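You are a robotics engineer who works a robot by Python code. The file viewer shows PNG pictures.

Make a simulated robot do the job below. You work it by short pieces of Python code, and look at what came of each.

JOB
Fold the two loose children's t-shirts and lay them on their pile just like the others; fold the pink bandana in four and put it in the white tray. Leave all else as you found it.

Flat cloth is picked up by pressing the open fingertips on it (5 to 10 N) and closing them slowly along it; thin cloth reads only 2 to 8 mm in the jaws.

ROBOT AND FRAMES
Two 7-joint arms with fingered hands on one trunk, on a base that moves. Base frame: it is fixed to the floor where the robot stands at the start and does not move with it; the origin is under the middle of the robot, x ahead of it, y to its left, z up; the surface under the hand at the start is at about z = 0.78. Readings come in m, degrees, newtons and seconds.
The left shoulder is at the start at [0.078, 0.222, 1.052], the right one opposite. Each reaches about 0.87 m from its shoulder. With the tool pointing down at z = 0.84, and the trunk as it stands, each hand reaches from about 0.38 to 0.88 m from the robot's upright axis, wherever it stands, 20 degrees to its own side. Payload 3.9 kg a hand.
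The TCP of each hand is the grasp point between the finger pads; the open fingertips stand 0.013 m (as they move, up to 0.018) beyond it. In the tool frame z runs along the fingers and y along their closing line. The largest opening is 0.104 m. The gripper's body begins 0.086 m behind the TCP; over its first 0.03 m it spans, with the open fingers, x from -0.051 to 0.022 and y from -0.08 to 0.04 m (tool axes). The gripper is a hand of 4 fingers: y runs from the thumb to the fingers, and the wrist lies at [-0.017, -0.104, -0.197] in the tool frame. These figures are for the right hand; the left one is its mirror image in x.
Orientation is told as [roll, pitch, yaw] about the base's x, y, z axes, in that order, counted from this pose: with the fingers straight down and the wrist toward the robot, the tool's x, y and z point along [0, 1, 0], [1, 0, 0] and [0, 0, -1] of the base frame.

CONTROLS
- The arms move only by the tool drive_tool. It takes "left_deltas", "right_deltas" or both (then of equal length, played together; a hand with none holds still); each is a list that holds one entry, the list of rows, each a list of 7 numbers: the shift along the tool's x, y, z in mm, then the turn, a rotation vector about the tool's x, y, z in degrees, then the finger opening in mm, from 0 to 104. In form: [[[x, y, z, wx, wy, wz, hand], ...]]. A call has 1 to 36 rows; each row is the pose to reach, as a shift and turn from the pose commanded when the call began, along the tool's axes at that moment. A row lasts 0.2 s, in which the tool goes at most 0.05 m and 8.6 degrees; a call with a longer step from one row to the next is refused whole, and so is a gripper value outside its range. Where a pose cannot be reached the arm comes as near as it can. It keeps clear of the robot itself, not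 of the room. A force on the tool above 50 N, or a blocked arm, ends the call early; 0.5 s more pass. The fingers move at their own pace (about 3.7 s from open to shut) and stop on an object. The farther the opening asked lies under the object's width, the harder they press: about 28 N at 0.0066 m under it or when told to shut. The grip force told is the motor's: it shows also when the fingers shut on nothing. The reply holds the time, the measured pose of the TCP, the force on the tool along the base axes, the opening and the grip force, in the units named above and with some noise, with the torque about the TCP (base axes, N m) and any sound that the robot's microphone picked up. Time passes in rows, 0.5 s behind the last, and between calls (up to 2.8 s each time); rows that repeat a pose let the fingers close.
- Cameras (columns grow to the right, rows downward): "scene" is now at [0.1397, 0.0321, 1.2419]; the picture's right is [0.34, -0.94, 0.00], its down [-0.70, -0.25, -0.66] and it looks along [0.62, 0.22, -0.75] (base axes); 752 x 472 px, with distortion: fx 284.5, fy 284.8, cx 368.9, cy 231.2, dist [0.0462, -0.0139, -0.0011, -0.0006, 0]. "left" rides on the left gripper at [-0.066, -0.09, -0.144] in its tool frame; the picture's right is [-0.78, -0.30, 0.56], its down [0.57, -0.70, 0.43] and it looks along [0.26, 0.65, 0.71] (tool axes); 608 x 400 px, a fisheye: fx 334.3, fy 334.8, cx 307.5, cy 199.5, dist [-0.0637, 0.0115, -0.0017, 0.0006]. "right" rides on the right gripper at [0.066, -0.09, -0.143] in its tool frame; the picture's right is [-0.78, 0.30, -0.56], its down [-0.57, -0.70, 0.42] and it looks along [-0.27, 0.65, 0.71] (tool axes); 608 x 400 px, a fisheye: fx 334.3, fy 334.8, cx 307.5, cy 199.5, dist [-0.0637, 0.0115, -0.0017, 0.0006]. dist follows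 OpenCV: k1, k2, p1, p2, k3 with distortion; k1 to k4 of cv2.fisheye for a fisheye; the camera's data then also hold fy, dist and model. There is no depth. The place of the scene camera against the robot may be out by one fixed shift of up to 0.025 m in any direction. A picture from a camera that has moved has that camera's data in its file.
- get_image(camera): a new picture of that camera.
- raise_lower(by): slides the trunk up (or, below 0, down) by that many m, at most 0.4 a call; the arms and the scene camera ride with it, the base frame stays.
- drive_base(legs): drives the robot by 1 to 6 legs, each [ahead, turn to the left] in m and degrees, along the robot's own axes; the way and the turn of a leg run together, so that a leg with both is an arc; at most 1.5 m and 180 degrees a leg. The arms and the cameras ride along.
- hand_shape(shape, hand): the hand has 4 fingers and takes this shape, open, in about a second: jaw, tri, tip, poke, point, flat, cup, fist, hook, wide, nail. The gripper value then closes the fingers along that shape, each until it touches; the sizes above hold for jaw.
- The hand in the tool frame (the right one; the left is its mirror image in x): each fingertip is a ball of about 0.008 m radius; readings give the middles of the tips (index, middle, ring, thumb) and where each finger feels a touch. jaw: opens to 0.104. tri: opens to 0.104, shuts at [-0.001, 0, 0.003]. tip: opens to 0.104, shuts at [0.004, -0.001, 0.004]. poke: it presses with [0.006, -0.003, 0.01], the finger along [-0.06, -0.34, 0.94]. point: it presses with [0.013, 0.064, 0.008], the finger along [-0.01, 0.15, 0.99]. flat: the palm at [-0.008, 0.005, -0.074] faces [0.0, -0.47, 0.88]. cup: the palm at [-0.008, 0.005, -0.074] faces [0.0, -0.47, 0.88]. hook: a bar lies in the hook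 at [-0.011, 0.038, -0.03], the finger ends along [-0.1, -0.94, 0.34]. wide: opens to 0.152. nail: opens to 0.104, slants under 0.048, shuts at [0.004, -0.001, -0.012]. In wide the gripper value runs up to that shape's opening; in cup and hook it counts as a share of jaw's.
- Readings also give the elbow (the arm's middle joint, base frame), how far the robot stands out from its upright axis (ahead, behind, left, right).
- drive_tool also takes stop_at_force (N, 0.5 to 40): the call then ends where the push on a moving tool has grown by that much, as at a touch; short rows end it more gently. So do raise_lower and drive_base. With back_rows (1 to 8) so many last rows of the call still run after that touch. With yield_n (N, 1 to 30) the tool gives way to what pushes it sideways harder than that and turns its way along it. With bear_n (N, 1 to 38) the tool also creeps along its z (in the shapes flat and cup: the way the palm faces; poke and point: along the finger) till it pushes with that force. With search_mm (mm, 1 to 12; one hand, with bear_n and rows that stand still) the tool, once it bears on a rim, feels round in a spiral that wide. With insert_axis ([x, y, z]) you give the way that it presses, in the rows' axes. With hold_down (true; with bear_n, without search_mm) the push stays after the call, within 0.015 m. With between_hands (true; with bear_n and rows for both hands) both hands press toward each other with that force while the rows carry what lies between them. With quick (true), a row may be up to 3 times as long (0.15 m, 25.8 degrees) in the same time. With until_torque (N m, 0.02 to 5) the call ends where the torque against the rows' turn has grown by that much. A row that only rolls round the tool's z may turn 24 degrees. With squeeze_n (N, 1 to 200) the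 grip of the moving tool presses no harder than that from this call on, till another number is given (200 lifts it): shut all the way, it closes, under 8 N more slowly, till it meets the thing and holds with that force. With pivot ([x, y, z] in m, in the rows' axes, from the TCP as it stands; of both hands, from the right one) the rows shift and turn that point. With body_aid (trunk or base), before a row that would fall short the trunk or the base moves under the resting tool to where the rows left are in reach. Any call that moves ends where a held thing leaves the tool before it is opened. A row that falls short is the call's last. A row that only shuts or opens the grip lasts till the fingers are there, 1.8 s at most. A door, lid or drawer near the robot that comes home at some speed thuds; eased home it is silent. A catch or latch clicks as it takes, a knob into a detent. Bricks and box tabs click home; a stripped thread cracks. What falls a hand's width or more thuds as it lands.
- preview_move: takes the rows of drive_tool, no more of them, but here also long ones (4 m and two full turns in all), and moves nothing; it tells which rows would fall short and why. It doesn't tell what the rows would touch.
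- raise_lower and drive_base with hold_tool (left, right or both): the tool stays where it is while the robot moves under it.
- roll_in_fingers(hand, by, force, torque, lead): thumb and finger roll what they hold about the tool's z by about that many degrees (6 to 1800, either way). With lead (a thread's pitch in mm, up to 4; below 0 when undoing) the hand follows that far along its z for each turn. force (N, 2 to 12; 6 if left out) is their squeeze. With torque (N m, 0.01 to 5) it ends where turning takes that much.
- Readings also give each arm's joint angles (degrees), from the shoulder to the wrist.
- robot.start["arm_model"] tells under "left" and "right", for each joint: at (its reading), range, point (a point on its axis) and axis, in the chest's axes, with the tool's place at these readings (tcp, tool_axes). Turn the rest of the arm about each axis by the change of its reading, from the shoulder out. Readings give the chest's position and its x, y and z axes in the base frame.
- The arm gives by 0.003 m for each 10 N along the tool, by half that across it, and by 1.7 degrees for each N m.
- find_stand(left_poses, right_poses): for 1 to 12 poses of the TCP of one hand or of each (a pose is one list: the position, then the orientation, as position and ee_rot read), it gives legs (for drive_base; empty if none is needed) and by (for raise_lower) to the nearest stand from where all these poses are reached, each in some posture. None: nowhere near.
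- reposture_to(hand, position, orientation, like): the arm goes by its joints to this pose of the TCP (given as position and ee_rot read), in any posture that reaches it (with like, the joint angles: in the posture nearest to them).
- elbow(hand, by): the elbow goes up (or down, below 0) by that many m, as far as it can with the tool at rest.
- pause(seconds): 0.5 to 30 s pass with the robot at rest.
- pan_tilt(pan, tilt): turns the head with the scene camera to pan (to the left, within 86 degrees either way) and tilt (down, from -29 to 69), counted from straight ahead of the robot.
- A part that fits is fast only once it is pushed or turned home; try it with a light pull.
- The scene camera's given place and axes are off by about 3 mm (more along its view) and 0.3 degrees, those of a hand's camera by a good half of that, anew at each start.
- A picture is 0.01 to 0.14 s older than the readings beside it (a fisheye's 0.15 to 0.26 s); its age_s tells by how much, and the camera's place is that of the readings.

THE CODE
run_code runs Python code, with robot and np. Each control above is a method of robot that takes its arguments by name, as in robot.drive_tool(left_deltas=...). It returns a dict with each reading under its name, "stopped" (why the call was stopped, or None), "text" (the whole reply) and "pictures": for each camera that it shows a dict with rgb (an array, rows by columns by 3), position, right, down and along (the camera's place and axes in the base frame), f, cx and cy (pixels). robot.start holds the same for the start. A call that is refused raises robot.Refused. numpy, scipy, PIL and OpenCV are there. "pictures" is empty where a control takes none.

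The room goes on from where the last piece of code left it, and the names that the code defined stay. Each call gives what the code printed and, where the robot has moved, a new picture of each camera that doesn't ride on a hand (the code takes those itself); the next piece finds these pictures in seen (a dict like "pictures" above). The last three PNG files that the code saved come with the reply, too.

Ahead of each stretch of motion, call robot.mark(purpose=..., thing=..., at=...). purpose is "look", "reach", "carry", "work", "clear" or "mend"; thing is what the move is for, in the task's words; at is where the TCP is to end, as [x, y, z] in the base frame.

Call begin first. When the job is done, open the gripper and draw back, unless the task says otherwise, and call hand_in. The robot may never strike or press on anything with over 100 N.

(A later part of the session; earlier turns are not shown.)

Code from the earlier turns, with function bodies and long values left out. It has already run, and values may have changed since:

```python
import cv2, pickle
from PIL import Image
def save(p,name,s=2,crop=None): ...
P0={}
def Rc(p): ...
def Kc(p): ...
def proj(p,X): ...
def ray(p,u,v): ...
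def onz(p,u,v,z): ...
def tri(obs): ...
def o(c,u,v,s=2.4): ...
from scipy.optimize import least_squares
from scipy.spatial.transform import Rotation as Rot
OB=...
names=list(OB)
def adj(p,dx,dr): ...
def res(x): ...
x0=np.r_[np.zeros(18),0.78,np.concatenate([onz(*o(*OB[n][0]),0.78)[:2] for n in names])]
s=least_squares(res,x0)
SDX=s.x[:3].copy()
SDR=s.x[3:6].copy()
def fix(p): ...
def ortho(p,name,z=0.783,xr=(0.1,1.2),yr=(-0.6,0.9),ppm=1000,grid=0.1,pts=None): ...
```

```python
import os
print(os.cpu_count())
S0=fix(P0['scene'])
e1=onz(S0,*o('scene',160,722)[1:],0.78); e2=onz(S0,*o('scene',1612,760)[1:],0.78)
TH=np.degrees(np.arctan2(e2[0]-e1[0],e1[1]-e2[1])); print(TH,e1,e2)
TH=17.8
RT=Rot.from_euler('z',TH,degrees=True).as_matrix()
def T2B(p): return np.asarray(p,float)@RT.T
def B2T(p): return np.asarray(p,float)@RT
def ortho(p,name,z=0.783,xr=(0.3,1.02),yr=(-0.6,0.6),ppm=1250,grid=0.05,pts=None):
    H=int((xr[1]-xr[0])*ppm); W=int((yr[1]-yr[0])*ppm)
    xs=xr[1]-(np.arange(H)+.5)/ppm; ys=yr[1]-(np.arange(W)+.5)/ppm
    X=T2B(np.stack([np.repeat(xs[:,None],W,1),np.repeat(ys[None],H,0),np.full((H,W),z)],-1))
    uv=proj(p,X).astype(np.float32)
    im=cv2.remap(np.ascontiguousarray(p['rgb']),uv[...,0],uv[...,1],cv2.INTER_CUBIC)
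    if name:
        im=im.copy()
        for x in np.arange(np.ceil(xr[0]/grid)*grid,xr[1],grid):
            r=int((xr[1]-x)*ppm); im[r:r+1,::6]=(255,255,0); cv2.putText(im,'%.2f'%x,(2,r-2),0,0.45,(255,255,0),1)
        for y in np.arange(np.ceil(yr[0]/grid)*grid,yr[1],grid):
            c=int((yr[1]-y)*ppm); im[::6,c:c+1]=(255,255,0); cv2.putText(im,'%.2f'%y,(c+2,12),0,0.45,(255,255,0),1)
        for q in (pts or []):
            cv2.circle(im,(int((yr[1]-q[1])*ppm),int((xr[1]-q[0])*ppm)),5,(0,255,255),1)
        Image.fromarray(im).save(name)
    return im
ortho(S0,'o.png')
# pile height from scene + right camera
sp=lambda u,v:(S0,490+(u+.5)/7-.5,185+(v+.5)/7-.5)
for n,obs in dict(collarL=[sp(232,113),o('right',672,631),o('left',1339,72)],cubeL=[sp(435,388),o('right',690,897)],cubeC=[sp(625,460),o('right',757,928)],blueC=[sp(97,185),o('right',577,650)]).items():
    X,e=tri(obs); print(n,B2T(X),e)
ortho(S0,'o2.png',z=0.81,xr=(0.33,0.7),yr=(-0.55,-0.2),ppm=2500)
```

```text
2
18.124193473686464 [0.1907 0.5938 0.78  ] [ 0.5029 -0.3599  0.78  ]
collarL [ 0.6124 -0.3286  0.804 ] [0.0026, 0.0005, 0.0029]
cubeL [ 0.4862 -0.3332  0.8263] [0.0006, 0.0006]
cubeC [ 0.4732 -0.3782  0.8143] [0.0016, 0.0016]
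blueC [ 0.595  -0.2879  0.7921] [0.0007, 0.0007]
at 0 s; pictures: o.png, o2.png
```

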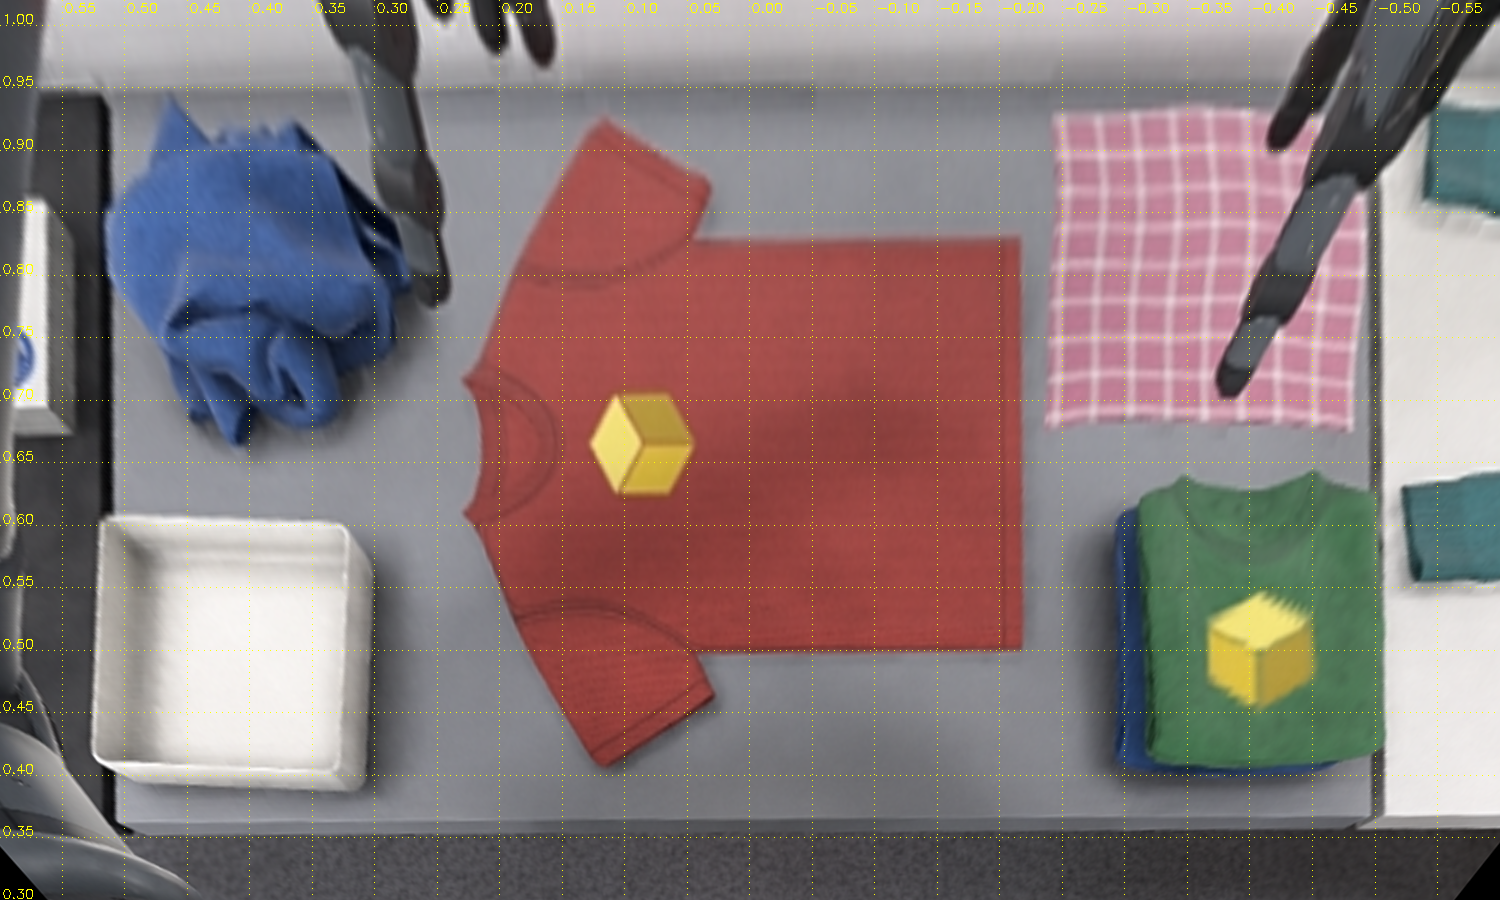

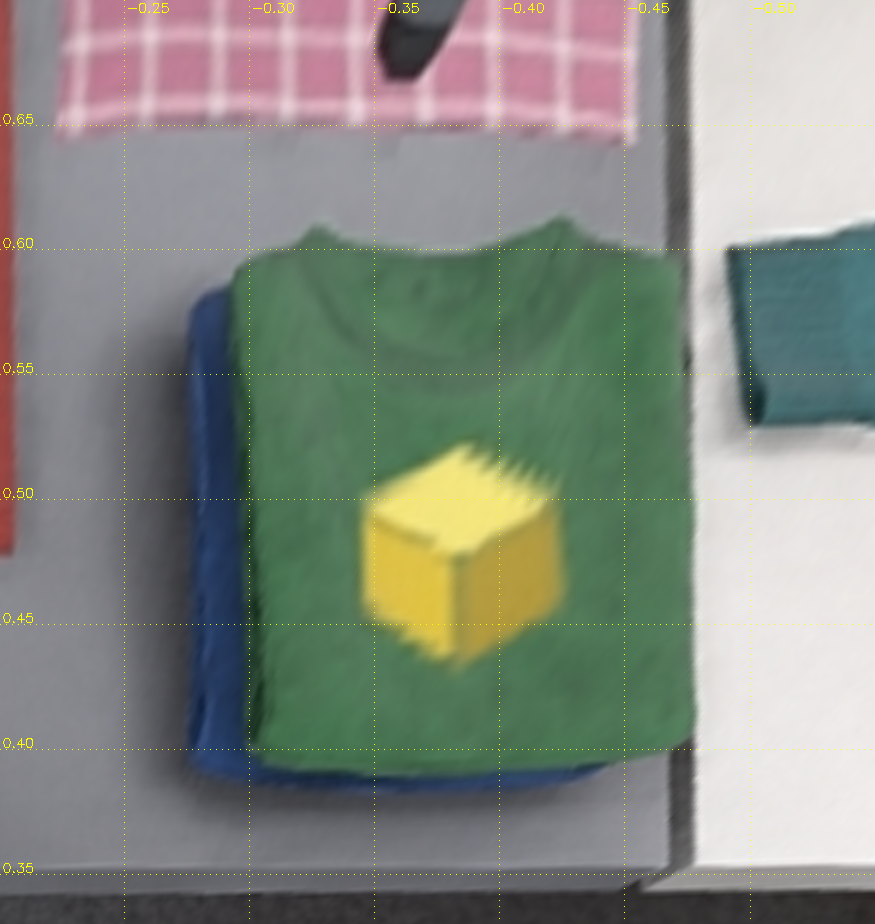

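```python
AM=robot.start['arm_model']
R0=np.array([[0,1,0],[1,0,0],[0,0,-1.]]).T
def rodr(a,t):
    K=np.array([[0,-a[2],a[1]],[a[2],0,-a[0]],[-a[1],a[0],0]]); return np.eye(3)+np.sin(t)*K+(1-np.cos(t))*K@K
AMn={h:dict(at=np.array(m['at']),rng=np.array(m['range']),pt=np.array(m['point']),ax=np.array(m['axis'])/np.linalg.norm(m['axis'],axis=1)[:,None],tcp=np.array(m['tcp']),Rt=np.array(m['tool_axes']).T) for h,m in AM.items()}
def fk(h,q):
    m=AMn[h]; R=np.eye(3); t=np.zeros(3); P=[];A=[]
    for i in range(7):
        P.append(R@m['pt'][i]+t); A.append(R@m['ax'][i])
        Ri=rodr(m['ax'][i],np.radians(q[i]-m['at'][i])); t=R@(m['pt'][i]-Ri@m['pt'][i])+t; R=R@Ri
    return R@m['tcp']+t,R@m['Rt'],np.array(P),np.array(A)
def ik(h,p,R,q0,it=80):
    q=np.array(q0,float); rng=AMn[h]['rng']
    for k in range(it):
        pp,RR,P,A=fk(h,q); e=np.r_[p-pp,0.3*Rot.from_matrix(R@RR.T).as_rotvec()]
        if np.linalg.norm(e)<3e-4: break
        J=np.r_[np.cross(A,pp-P).T,0.3*A.T]
        w=np.ones(7)
        for _ in range(2):
            Jw=J*w; dq=w*(Jw.T@np.linalg.solve(Jw@Jw.T+4e-4*np.eye(6),e))
            lim=((q<=rng[:,0]+2.01)&(dq<0))|((q>=rng[:,1]-2.01)&(dq>0))
            if not lim.any(): break
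            w[lim]=0
        dq=np.degrees(dq); dq*=min(1,15/max(np.abs(dq).max(),1e-9))
        q=np.clip(q+dq,rng[:,0]+2,rng[:,1]-2)
    return q,np.linalg.norm(e)
def ori(yaw=0,fwd=0,side=0):
    "table frame: tool yawed; fwd tilts the fingers to point to +a, side to +b (table axes)"
    return Rot.from_euler('x',side,degrees=True).as_matrix()@Rot.from_euler('y',-fwd,degrees=True).as_matrix()@Rot.from_euler('z',yaw,degrees=True).as_matrix()@R0
def chk(h,pT,RTl,stand,q0):
    a,b,hd,z=stand; Rz=Rot.from_euler('z',-hd,degrees=True).as_matrix()
    return ik(h,Rz@(np.array(pT)-[a,b,z]),Rz@RTl,q0)
for stand in [(0,0,0,1.05),(0.05,0,0,1.05),(0.05,0,0,1.2),(0.08,0,0,1.15)]:
    print(stand)
    for h,sg in [('left',1),('right',-1)]:
        q=AMn[h]['at']
        for pT,Rr in [((0.753,0.2*sg,0.79),ori()),((0.753,0.2*sg,1.0),ori(0,15)),((0.85,0.2*sg,1.16),ori(0,30)),((0.65,0.2*sg,0.95),ori(0,10)),((0.49,0.2*sg,0.8),ori()),((0.49,0.2*sg,0.8),ori(0,30)),((0.83,0.11*sg,0.79),ori()),((0.52,0.11*sg,0.8),ori(0,30))]:
            q,e=chk(h,pT,Rr,stand,q); print('  ',h,pT,np.round(q),round(e,4))
save(P0['left'],'a.png',6,(280,200,560,400))
```

```text
(0, 0, 0, 1.05)
   left (0.753, 0.2, 0.79) [ 54.  38. -44.  73.  39. -66.  39.] 0.0002
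   left (0.753, 0.2, 1.0) [ 62.  46. -35.  88.  39. -74.  41.] 0.0002
   left (0.85, 0.2, 1.16) [ 86.  36. -38.  54.  38. -59.  31.] 0.0001
   left (0.65, 0.2, 0.95) [ 46.  54. -30. 113.  39. -84.  49.] 0.0002
   left (0.49, 0.2, 0.8) [ 15.  62. -30. 138.  30. -82.  60.] 0.0
   left (0.49, 0.2, 0.8) [ -9.  56. -32. 138. -22. -57.  71.] 0.0
   left (0.83, 0.11, 0.79) [ 85.  13. -91.  21.  86. -45.  32.] 0.0029
   left (0.52, 0.11, 0.8) [-16. -11. -30. 127. -35. -52.  15.] 0.0
   right (0.753, -0.2, 0.79) [  63.   44.  -48.   56. -123.   58. -158.] 0.0
   right (0.753, -0.2, 1.0) [  73.   56.  -42.   72. -124.   65. -152.] 0.0
   right (0.85, -0.2, 1.16) [  93.   41.  -39.   36. -127.   53. -169.] 0.0001
   right (0.65, -0.2, 0.95) [  61.   69.  -40.   97. -120.   70. -140.] 0.0003
   right (0.49, -0.2, 0.8) [  40.   83.  -42.  125. -124.   65. -122.] 0.0
   right (0.49, -0.2, 0.8) [   9.   83.  -19.  142. -162.   59. -105.] 0.0245
   right (0.83, -0.11, 0.79) [  80.   16.  -42.   10. -128.   48. -170.] 0.0133
   right (0.52, -0.11, 0.8) [ 112.   53. -123.  132. -162.   75.  -48.] 0.0002
(0.05, 0, 0, 1.05)
   left (0.753, 0.2, 0.79) [ 46.  44. -41.  89.  37. -71.  44.] 0.0001
   left (0.753, 0.2, 1.0) [ 55.  51. -32. 102.  38. -80.  46.] 0.0001
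   left (0.85, 0.2, 1.16) [ 78.  43. -35.  74.  36. -67.  37.] 0.0001
   left (0.65, 0.2, 0.95) [ 40.  57. -26. 124.  40. -87.  53.] 0.0
   left (0.49, 0.2, 0.8) [  -3.   13.  -17.  142.   -1. -101.   21.] 0.0002
   left (0.49, 0.2, 0.8) [-24.  45. -28. 142. -32. -51.  62.] 0.0134
   left (0.83, 0.11, 0.79) [ 60.  19. -38.  56.  28. -67.  37.] 0.0
   left (0.52, 0.11, 0.8) [  1.  42. -49. 137. -33. -71.  67.] 0.0
   right (0.753, -0.2, 0.79) [  58.   53.  -48.   73. -124.   61. -149.] 0.0
   right (0.753, -0.2, 1.0) [  68.   63.  -40.   86. -123.   68. -145.] 0.0002
   right (0.85, -0.2, 1.16) [  86.   51.  -38.   58. -128.   60. -159.] 0.0002
   right (0.65, -0.2, 0.95) [  57.   76.  -37.  108. -119.   72. -135.] 0.0
   right (0.49, -0.2, 0.8) [  35.   90.  -39.  135. -124.   64. -116.] 0.0
   right (0.49, -0.2, 0.8) [ -29.   11.    5.  142. -162.   46. -170.] 0.0256
   right (0.83, -0.11, 0.79) [  60.   16.  -10.   46. -162.   67. -167.] 0.0001
   right (0.52, -0.11, 0.8) [ 112.   52. -123.  140. -162.   84.  -45.] 0.0001
(0.05, 0, 0, 1.2)
   left (0.753, 0.2, 0.79) [ 39.  34. -46.  73.  26. -53.  45.] 0.0
   left (0.753, 0.2, 1.0) [ 40.  47. -36. 101.  24. -66.  49.] 0.0
   left (0.85, 0.2, 1.16) [ 58.  42. -35.  84.  23. -59.  44.] 0.0
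   left (0.65, 0.2, 0.95) [ 24.  52. -34. 120.  20. -72.  55.] 0.0002
   left (0.49, 0.2, 0.8) [ -3.  55. -41. 129.   3. -65.  63.] 0.0003
   left (0.49, 0.2, 0.8) [-24.  44. -35. 118. -56. -37.  90.] 0.0003
   left (0.83, 0.11, 0.79) [ 60.  10. -51.  29.  33. -42.  39.] 0.0002
   left (0.52, 0.11, 0.8) [ -5.  39. -53. 113. -52. -53.  88.] 0.0
   right (0.753, -0.2, 0.79) [  51.   43.  -54.   60. -130.   45. -149.] 0.0003
   right (0.753, -0.2, 1.0) [  56.   62.  -47.   89. -133.   55. -136.] 0.0
   right (0.85, -0.2, 1.16) [  71.   55.  -43.   72. -135.   50. -145.] 0.0001
   right (0.65, -0.2, 0.95) [  46.   72.  -46.  109. -135.   59. -126.] 0.0001
   right (0.49, -0.2, 0.8) [  27.   76.  -54.  125. -151.   57. -110.] 0.0002
   right (0.49, -0.2, 0.8) [ -33.   27.   -3.  123. -162.   21. -170.] 0.0311
   right (0.83, -0.11, 0.79) [  66.   11.  -22.   11. -150.   37. -170.] 0.002
   right (0.52, -0.11, 0.8) [ 103.   11. -142.  117. -161.   87.  -13.] 0.0
(0.08, 0, 0, 1.15)
   left (0.753, 0.2, 0.79) [ 35.  41. -44.  89.  27. -62.  47.] 0.0
   left (0.753, 0.2, 1.0) [ 40.  51. -33. 110.  28. -74.  50.] 0.0003
   left (0.85, 0.2, 1.16) [ 60.  46. -32.  91.  27. -66.  44.] 0.0
   left (0.65, 0.2, 0.95) [ 24.  56. -29. 129.  26. -79.  56.] 0.0003
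   left (0.49, 0.2, 0.8) [ -7.  61. -37. 141.   6. -70.  64.] 0.0
   left (0.49, 0.2, 0.8) [-29.  51. -35. 130. -53. -42.  87.] 0.0002
   left (0.83, 0.11, 0.79) [ 52.  22. -47.  59.  26. -58.  45.] 0.0
   left (0.52, 0.11, 0.8) [ -6.  45. -56. 125. -49. -61.  84.] 0.0
   right (0.753, -0.2, 0.79) [  50.   52.  -52.   76. -131.   52. -143.] 0.0003
   right (0.753, -0.2, 1.0) [  57.   67.  -43.   97. -129.   61. -136.] 0.0
   right (0.85, -0.2, 1.16) [  72.   59.  -40.   78. -132.   57. -146.] 0.0
   right (0.65, -0.2, 0.95) [  46.   78.  -41.  117. -129.   63. -125.] 0.0002
   right (0.49, -0.2, 0.8) [  27.   84.  -49.  135. -146.   60. -108.] 0.0
   right (0.49, -0.2, 0.8) [ -41.   26.    1.  136. -162.   26. -170.] 0.025
   right (0.83, -0.11, 0.79) [  50.   16.  -16.   50. -162.   59. -163.] 0.0
   right (0.52, -0.11, 0.8) [ 106.   21. -136.  129. -162.   93.  -20.] 0.0
at 0 s; pictures: a.png
```

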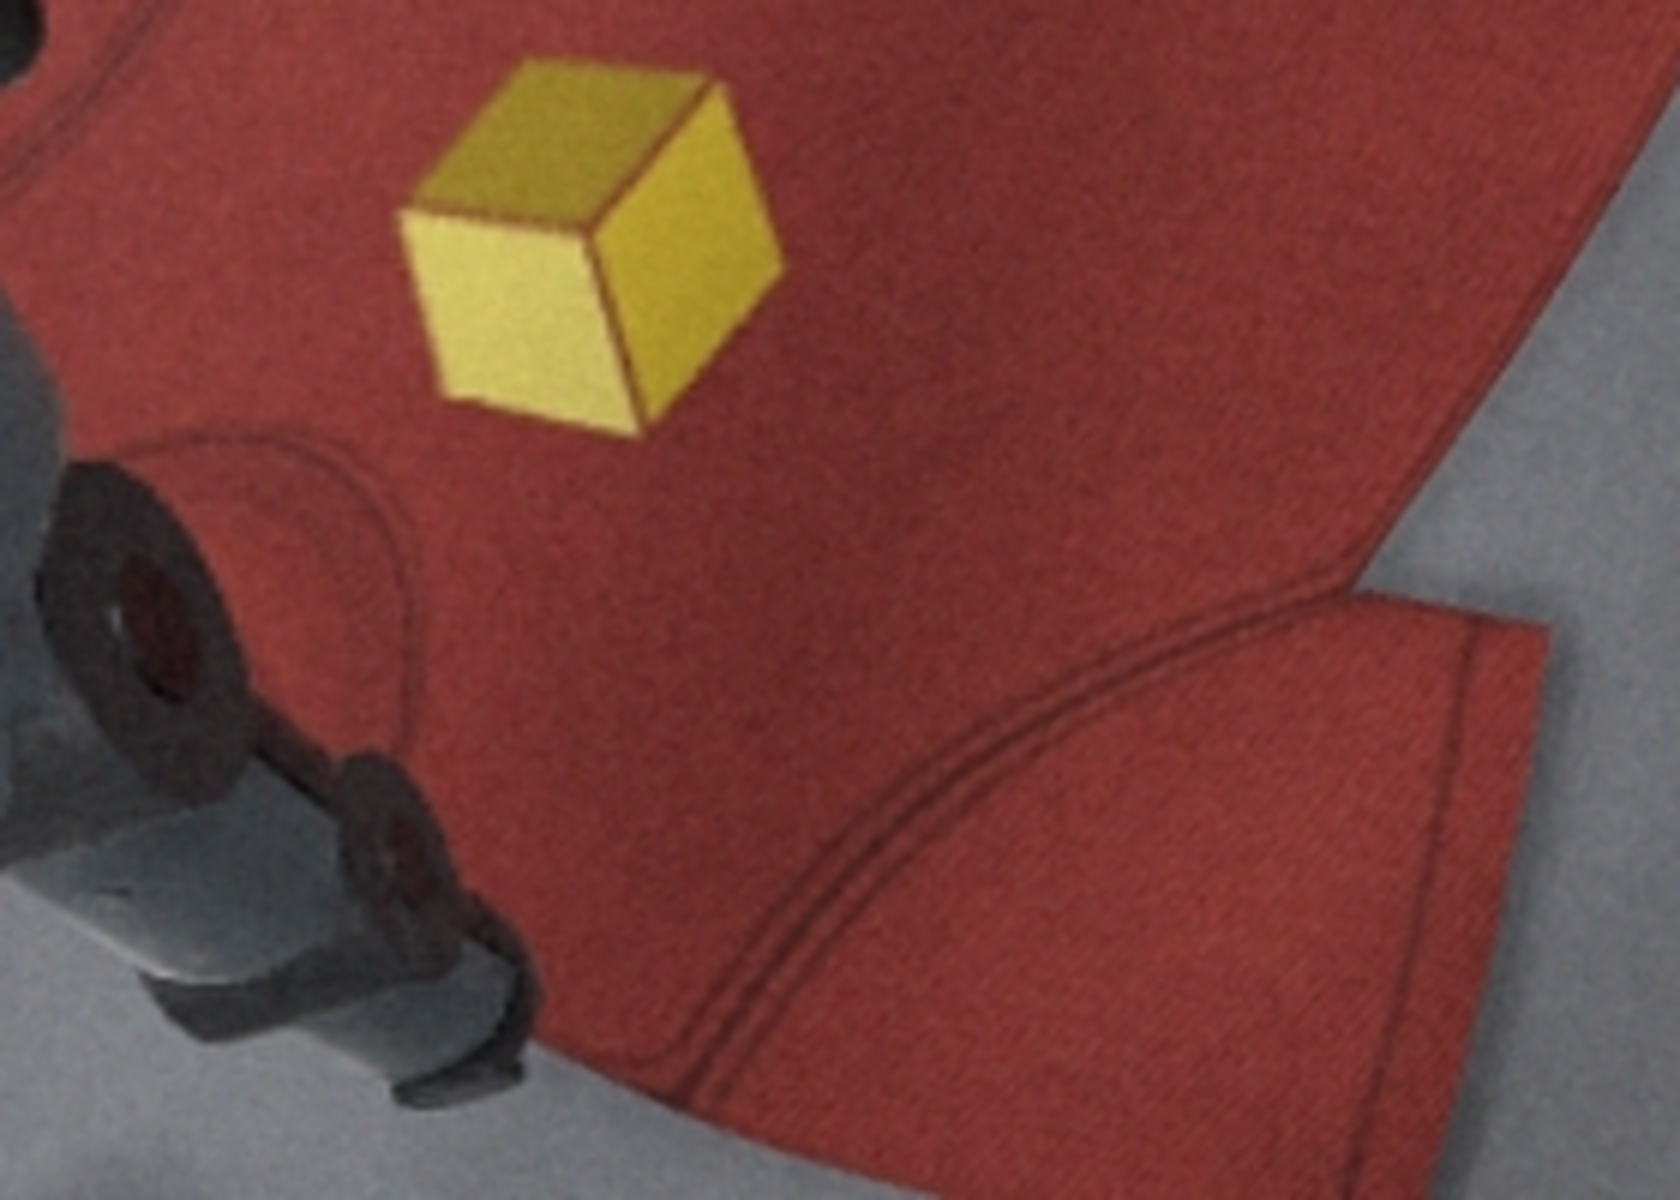

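```python
from scipy.interpolate import PchipInterpolator, CubicSpline
from scipy.spatial.transform import Slerp
ST={'r':robot.start}
def upd(r): ST['r']=r; return r
def pose(h,r=None):
    r=r or ST['r']
    return B2T(r[h+'_position']), RT.T@Rot.from_euler('xyz',r[h+'_ee_rot'],degrees=True).as_matrix()@R0
def stand(r=None):
    r=r or ST['r']; c=B2T(r['chest position']); return (c[0],c[1],r['robot x, y, heading'][2]-TH,c[2])
def show(r=None):
    r=r or ST['r']; print('t',r['t'],'stopped',r['stopped'],'stand',np.round(stand(r),3))
    for h in ['left','right']:
        p,R=pose(h,r); print(' ',h,p,'rpy',np.round(Rot.from_matrix(R@R0.T).as_euler('xyz',degrees=True),1),'F',np.round(B2T(r[h+'_contact_force']),1),'w',r[h+'_grip_width'],'gf',r[h+'_grip_force'],'q',np.round(r[h+'_joint angles']))
    known=set(robot.start.keys())
    for k in r:
        if k not in known: print('  ',k,r[k])
robot.mark(purpose='reach',thing="red children's t-shirt",at=[0.52,0.13,1.05])
upd(robot.drive_base(legs=[[0.035,17.9]]))
upd(robot.raise_lower(by=0.07))
r=upd(robot.pan_tilt(pan=0,tilt=50)); show(); print(r['text'])
```

```text
t 4.4 stopped None stand [ 0.035 -0.005  0.1    1.12 ]
  left [0.5358 0.2794 1.0531] rpy [-0.1  0.4  0. ] F [-0.2  0.1 -0.3] w 0.1037 gf 0.2 q [ 24.  67.   3. 134.  64. -99.  45.]
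  right [ 0.6273 -0.0852  1.0438] rpy [ 0.2  0.  -0.6] F [0.  0.1 0.4] w 0.1037 gf 0.0 q [  74.   54.  -44.   97. -120.   91. -129.]
t: 4.4
left_position: [0.4247, 0.4298, 1.0531]
left_ee_rot: [-0.1, 0.4, 17.8]
left_contact_force: [-0.2, 0.0, -0.3]
left_torque: [0.01, -0.05, 0.0]
left_grip_width: 0.1037
left_grip_force: 0.2
left_shape: jaw
left_fingertips: [[-0.0121, 0.059, 0.0031], [0.0107, 0.0607, 0.0041], [0.0349, 0.0602, 0.0001], [0.0004, -0.0595, 0.0012]]
left_joint angles: [24.2, 67.1, 2.7, 134.0, 63.7, -99.3, 45.4]
left_elbow: [0.0609, 0.5192, 1.0368]
right_position: [0.6233, 0.1106, 1.0438]
right_ee_rot: [0.2, 0.0, 17.2]
right_contact_force: [0.0, 0.1, 0.4]
right_torque: [-0.02, 0.02, 0.0]
right_grip_width: 0.1037
right_grip_force: 0.0
right_shape: jaw
right_fingertips: [[0.012, 0.0589, 0.0027], [-0.0115, 0.0603, 0.0045], [-0.0363, 0.0597, -0.0004], [0.0001, -0.0602, 0.0013]]
right_joint angles: [73.9, 53.8, -43.8, 96.8, -119.8, 90.8, -128.9]
right_elbow: [0.465, -0.2581, 1.1351]
trunk travel left (down, up): [-0.573, 0.367]
robot x, y, heading: [0.0355, 0.0057, 17.9]
stands out: [0.67, 0.24, 0.56, 0.46]
chest position: [0.0348, 0.0055, 1.1197]
chest axes: [[0.9525, 0.3046, -0.0002], [-0.3046, 0.9525, -0.0001], [0.0001, 0.0001, 1.0]]
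head pan, tilt: [0.0, 50.0]
at 4 s; pictures: scene
```

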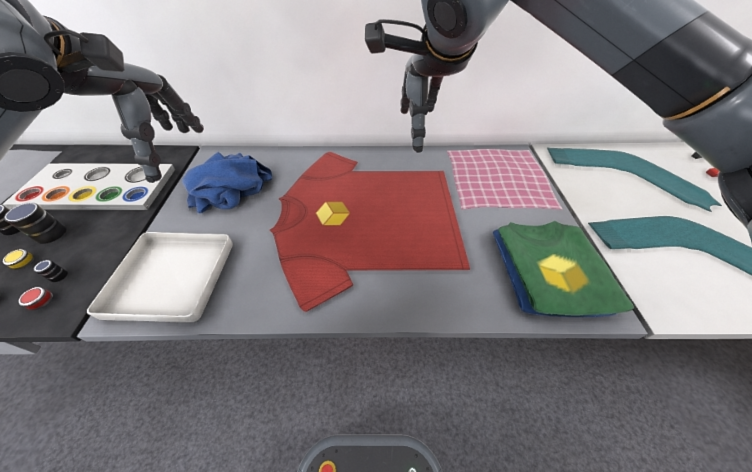

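```python
SDRc=Rc(P0['scene'])@SDR
def fix(p):
    if p['model']=='fisheye': return p
    hd=ST['r']['robot x, y, heading'][2]
    return adj(p,Rot.from_euler('z',hd,degrees=True).apply(SDX),Rc(p).T@SDRc)
def grab(c,n=1):
    ps=[robot.get_image(camera=c)['pictures'][c] for _ in range(n)]
    p=dict(ps[-1]); p['rgb']=np.clip(np.mean([q['rgb'] for q in ps],0)+.5,0,255).astype(np.uint8)
    return fix(p)
S1=grab('scene',3); ortho(S1,'o.png')
L1=grab('left',2); R1=grab('right',2); save(L1,'l.png',2); save(R1,'r.png',2); print(robot.get_image(camera='scene').get('t'))
```

```text
None
at 4 s; pictures: o.png, l.png, r.png
```

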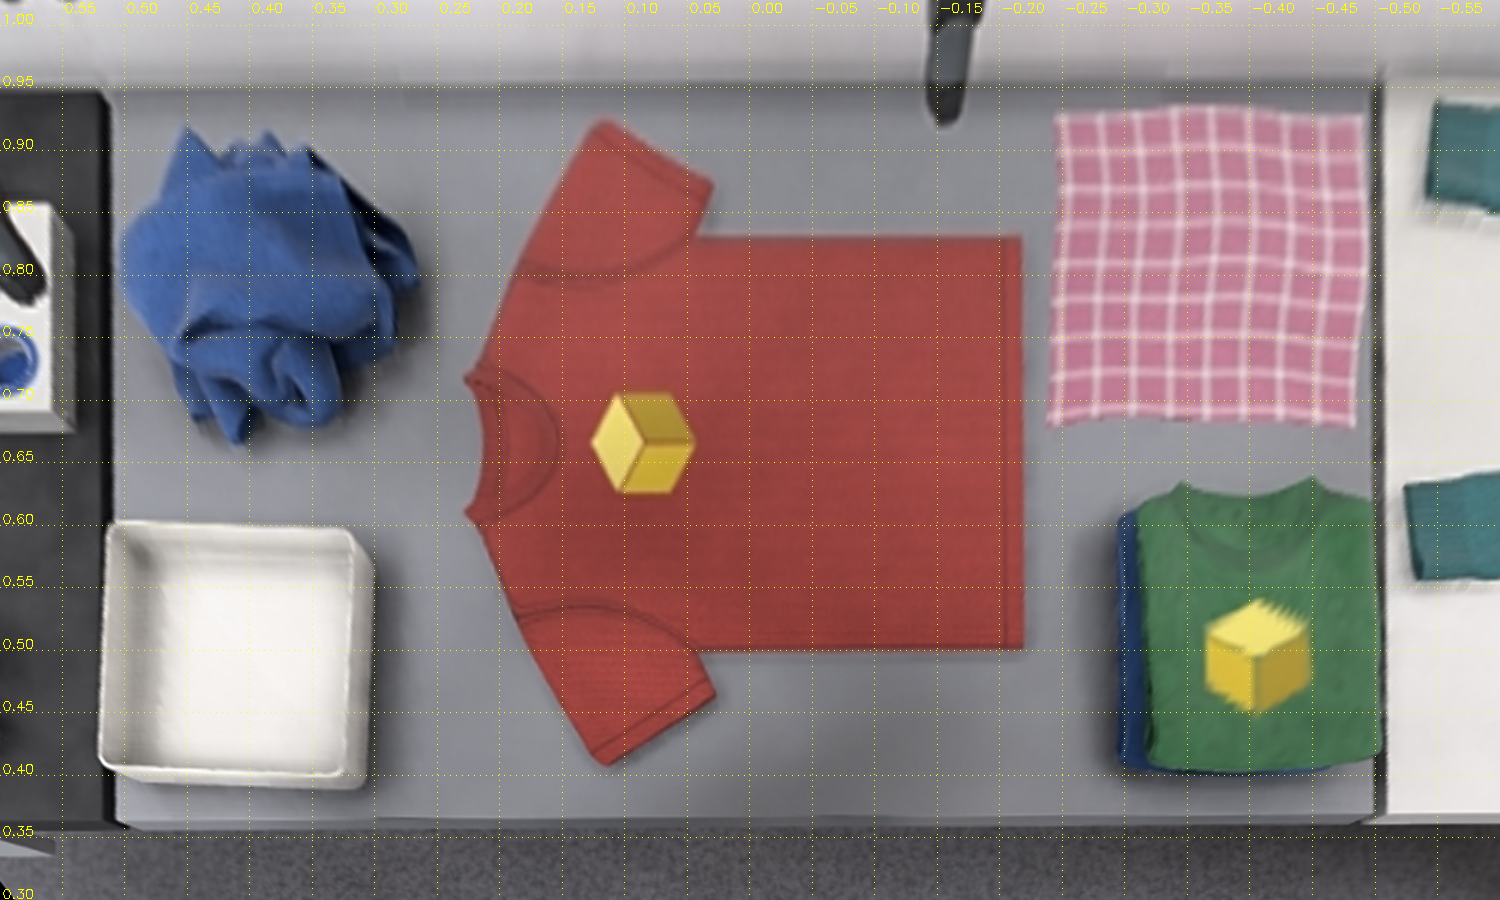

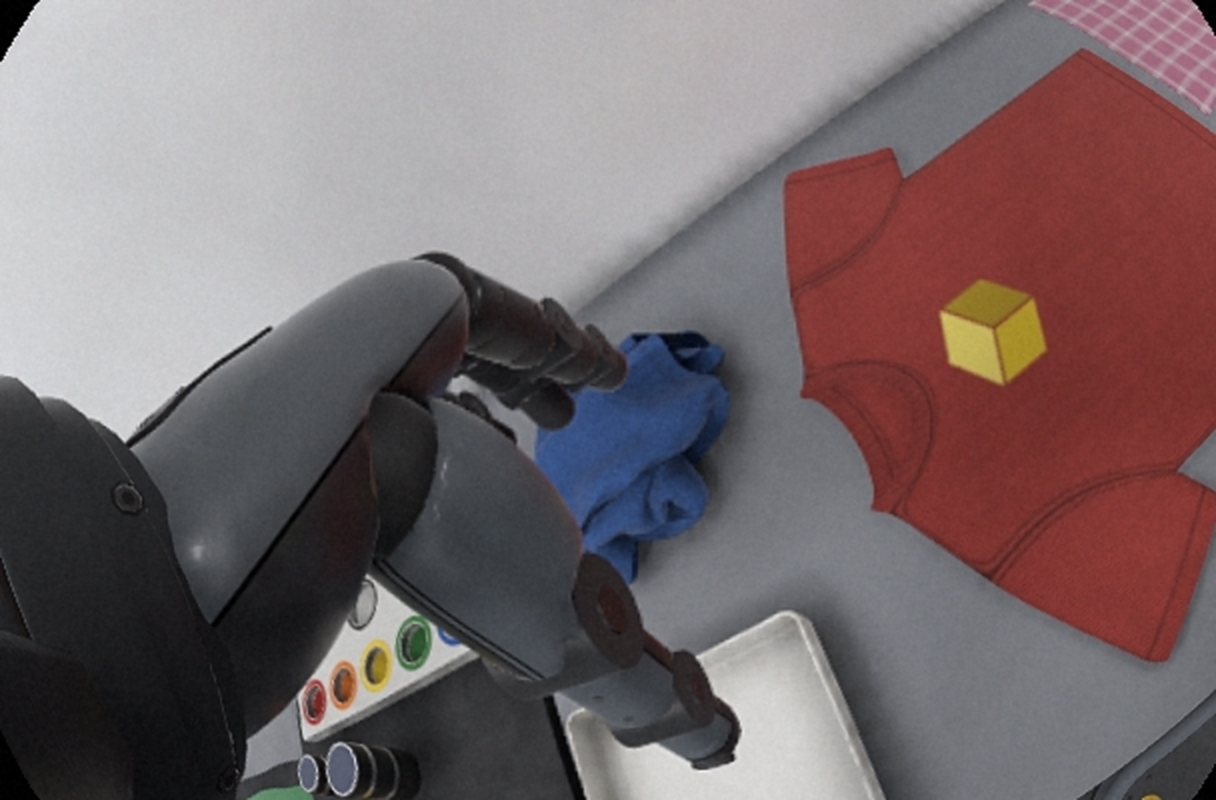

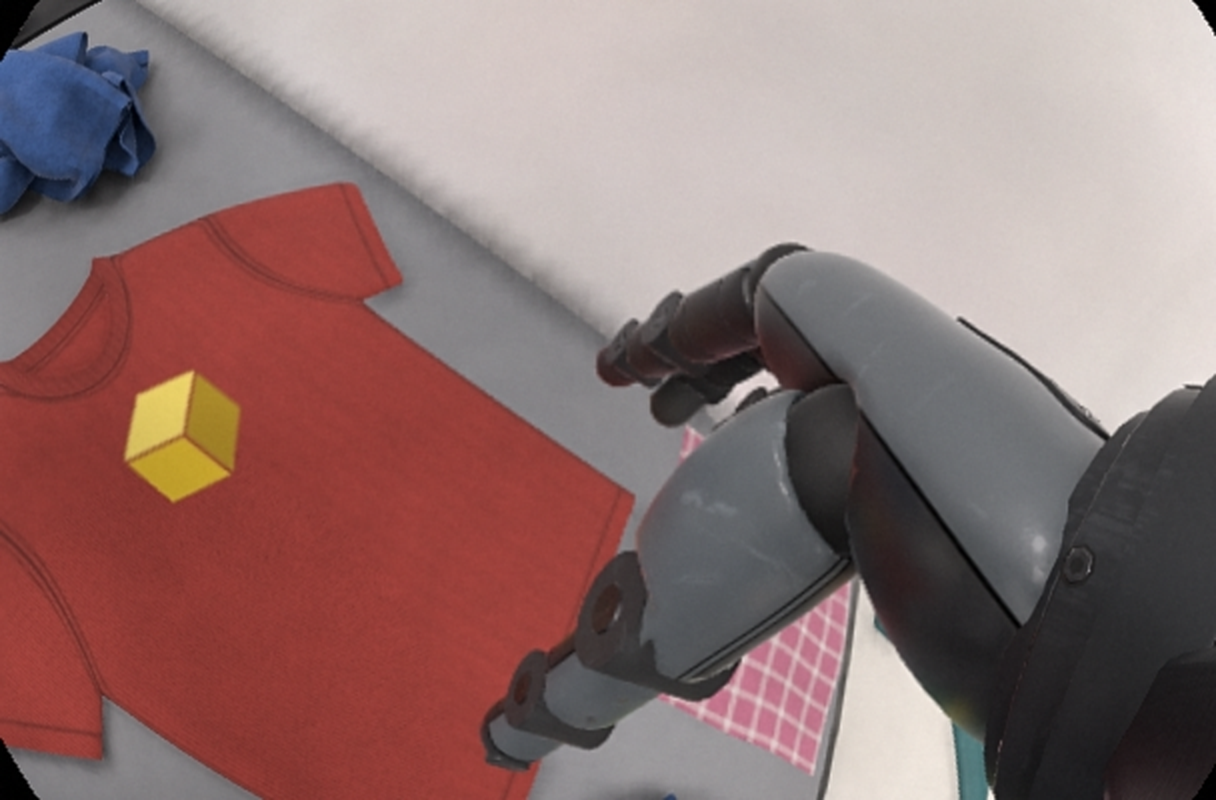

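```python
GR={'left':104.,'right':104.}
def cur(h):
    p,R=pose(h); return (p,R,GR[h])
def sample(W,v=0.2,w=38,ramp=2,nmin=2,smooth=True):
    "W: {hand:[(p,R,g),...]} waypoints after the present pose -> poses per row"
    W={h:[cur(h)]+[(np.array(p,float),R,g) for p,R,g in ws] for h,ws in W.items()}
    n=len(next(iter(W.values()))); d=np.zeros(n-1)
    for h,ws in W.items():
        for i in range(n-1):
            vv=v[i] if hasattr(v,'__len__') else v
            d[i]=max(d[i],np.linalg.norm(ws[i+1][0]-ws[i][0])/vv,np.degrees(Rot.from_matrix(ws[i+1][1]@ws[i][1].T).magnitude())/w,abs(ws[i+1][2]-ws[i][2])/30,0.02)
    t=np.r_[0,np.cumsum(d)]
    N=max(nmin,int(np.ceil(t[-1]/0.2+ramp*0.7)))
    while True:
        k=np.arange(N); sp=np.minimum(1,np.minimum(k+1,N-k)/(ramp+1)); s=np.cumsum(sp)/sp.sum()*t[-1]; s[-1]=t[-1]
        out={}; ok=True
        for h,ws in W.items():
            P=np.array([x[0] for x in ws])
            ps=PchipInterpolator(t,P)(s) if smooth and n>2 else np.stack([np.interp(s,t,P[:,j]) for j in range(3)],1)
            Rs=Slerp(t,Rot.from_matrix([x[1] for x in ws]))(s)
            g=np.interp(s,t,[x[2] for x in ws])
            out[h]=list(zip(ps,Rs.as_matrix(),g))
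            pp=np.r_[P[:1],ps]; RR=Rot.from_matrix(np.r_[[ws[0][1]],Rs.as_matrix()])
            if np.linalg.norm(np.diff(pp,axis=0),axis=1).max()>0.049 or np.degrees((RR[1:]*RR[:-1].inv()).magnitude()).max()>8.4: ok=False
        if ok: return out
        N+=1
def torows(h,ps,base=None):
    p0,Rr=base or pose(h)
    return [[*map(float,1000*Rr.T@(p-p0)),*map(float,np.degrees(Rot.from_matrix(Rr.T@R).as_rotvec())),float(np.clip(g,0,104))] for p,R,g in ps]
def prev(S):
    n=len(next(iter(S.values()))); idx=np.unique(np.linspace(0,n-1,min(n,36)).round().astype(int))
    r=robot.preview_move(**{h+'_deltas':[torows(h,[ps[i] for i in idx])] for h,ps in S.items()}); print(n,'rows;',r['text']); return r
def run(S,**kw):
    n=len(next(iter(S.values()))); k=int(np.ceil(n/36)); cuts=np.linspace(0,n,k+1).round().astype(int)
    for i in range(k):
        r=upd(robot.drive_tool(**{h+'_deltas':[torows(h,ps[cuts[i]:cuts[i+1]])] for h,ps in S.items()},**kw))
        for h,ps in S.items(): GR[h]=float(ps[cuts[i+1]-1][2])
        if r['stopped']: print('STOP',r['stopped']); break
    return r
def go(W,v=0.2,w=38,ramp=2,smooth=True,**kw): return run(sample(W,v,w,ramp,smooth=smooth),**kw)
def mark(purpose,thing,pT): robot.mark(purpose=purpose,thing=thing,at=[round(float(x),4) for x in T2B(pT)])
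RED="red children's t-shirt"
W={'left':[((0.72,0.195,0.87),ori(),55),((0.753,0.182,0.808),ori(),45)],'right':[((0.735,-0.18,0.87),ori(),55),((0.753,-0.192,0.808),ori(),45)]}
S=sample(W,v=[0.2,0.12]); prev(S)
mark('reach',RED,W['left'][-1][0]); run(S); show()
L=grab('left'); R=grab('right'); save(L,'l.png',2); save(R,'r.png',2)
```

```text
13 rows; every row is in reach
left fingertips at the last pose, as now bent (base frame): [[0.721, 0.409, 0.805], [0.715, 0.431, 0.804], [0.708, 0.454, 0.808], [0.604, 0.384, 0.807]]
right fingertips at the last pose, as now bent (base frame): [[0.828, 0.076, 0.806], [0.836, 0.055, 0.805], [0.843, 0.032, 0.809], [0.718, 0.029, 0.807]]
t 7.6 stopped None stand [ 0.035 -0.005  0.1    1.12 ]
  left [0.7529 0.1813 0.8081] rpy [ 0.1  0.1 -0.1] F [-0.4  0.2  0.3] w 0.0451 gf 0.0 q [ 45.  37. -43.  80.  32. -65.  43.]
  right [ 0.7527 -0.1921  0.808 ] rpy [ 0.2  0.2 -0.1] F [ 0.   0.  -0.5] w 0.0445 gf 0.0 q [  57.   46.  -51.   65. -127.   55. -149.]
   left joints allow a turn about the tool's z of [70.0, -80.0]
   right joints allow a turn about the tool's z of [80.0, -10.0]
at 8 s; pictures: scene, l.png, r.png
```

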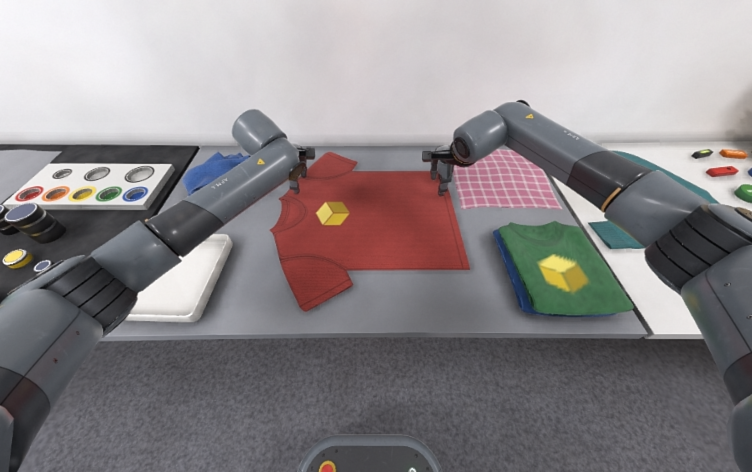

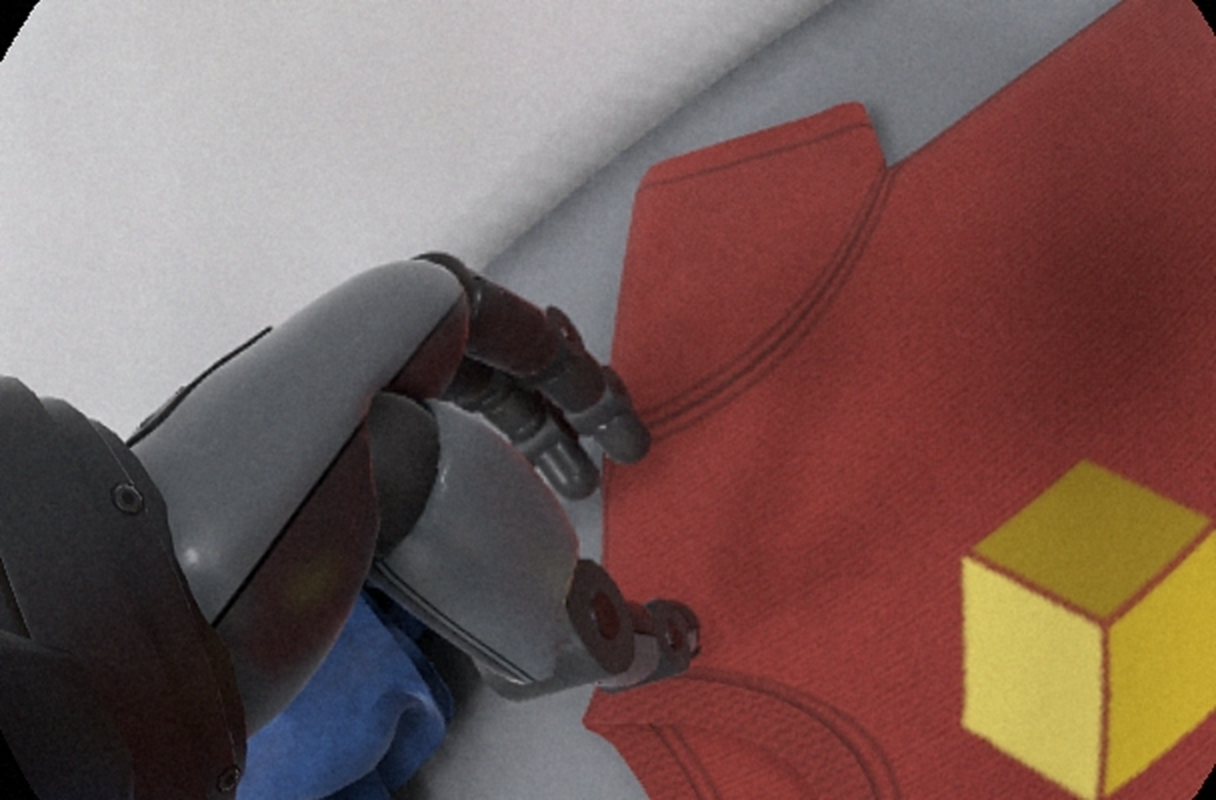

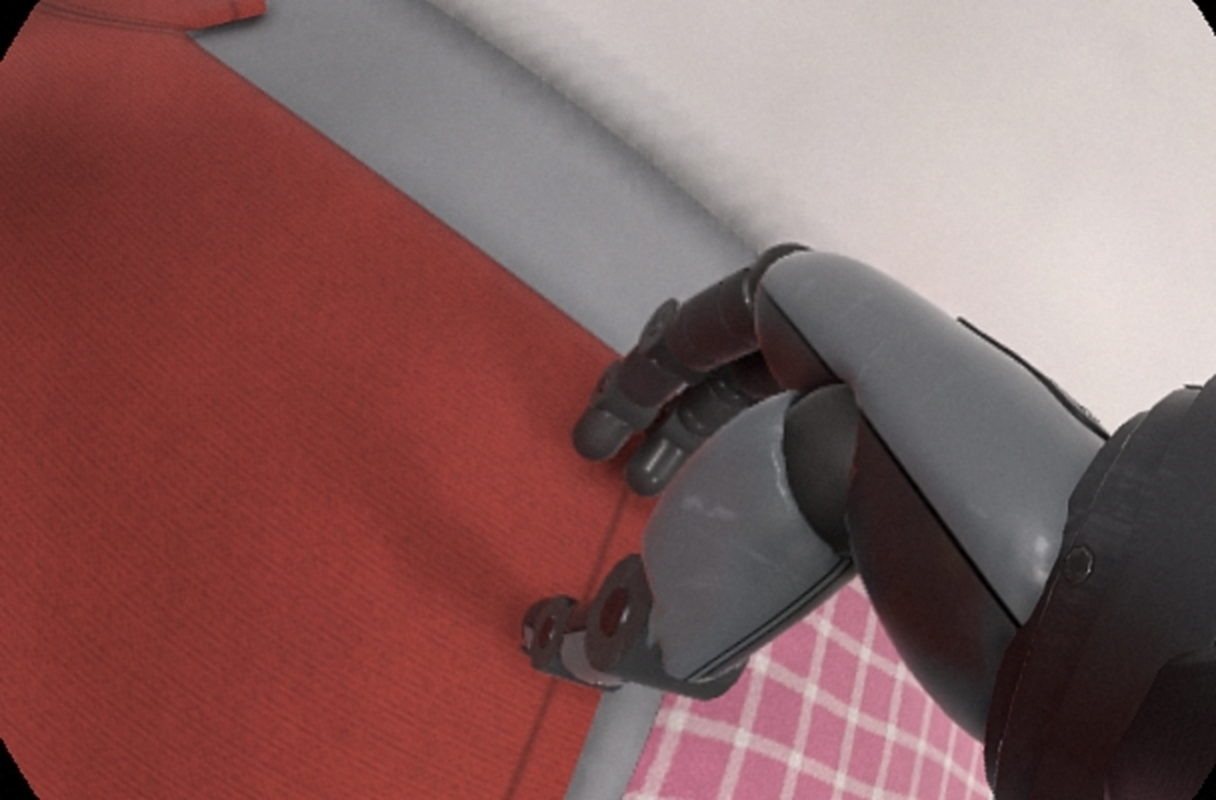

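```python
def pinch(hands,N=7,pre=5,nclose=11,shift={},**kw):
    D={}
    for h in hands:
        g=GR[h]; p,R=pose(h); d=1000*R.T@np.array(shift.get(h,(0,0,0)),float)
        rows=[[*map(float,d*min(1,(i+1)/2)),0,0,0,g] for i in range(pre)]+[[*map(float,d),0,0,0,float(g*(1-(i+1)/nclose))] for i in range(nclose)]
        D[h+'_deltas']=[rows]
    r=upd(robot.drive_tool(**D,bear_n=N,**kw))
    for h in hands: GR[h]=0.
    return r
def hands(s=2):
    global L,R
    L=grab('left'); R=grab('right'); save(L,'l.png',s); save(R,'r.png',s)
mark('reach',RED,(0.753,0.177,0.796))
r=pinch(['left','right'],shift={'left':(0,-0.005,-0.005),'right':(0,0,-0.005)}); show(); print(r['left_fingertips'],r['right_fingertips']); hands()
```

```text
t 14.1 stopped None stand [ 0.032 -0.006  0.1    1.12 ]
  left [0.753  0.1751 0.7907] rpy [-0.2 -0.5 -0.2] F [ 0.7 -0.5  7.5] w 0.0067 gf 28.1 q [ 44.  36. -44.  78.  30. -62.  44.]
  right [ 0.7534 -0.1915  0.7966] rpy [ 0.  -0.7 -0.2] F [ 0.1 -0.9  8.3] w 0.007 gf 28.0 q [  57.   46.  -52.   64. -128.   53. -148.]
   left_mean force [0.51, 0.04, 6.0]
   right_mean force [0.25, 0.29, 6.56]
   left joints allow a turn about the tool's z of [70.0, -80.0]
   right joints allow a turn about the tool's z of [80.0, -10.0]
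[[-0.0073, 0.0112, 0.0039], [0.0114, 0.0099, 0.0027], [0.0301, 0.0074, -0.0002], [-0.0005, -0.0028, -0.0007]] [[0.0082, 0.0111, 0.0035], [-0.0121, 0.0125, 0.0029], [-0.0301, 0.0078, 0.0007], [0.0006, -0.0055, 0.0004]]
at 14 s; pictures: scene, l.png, r.png
```

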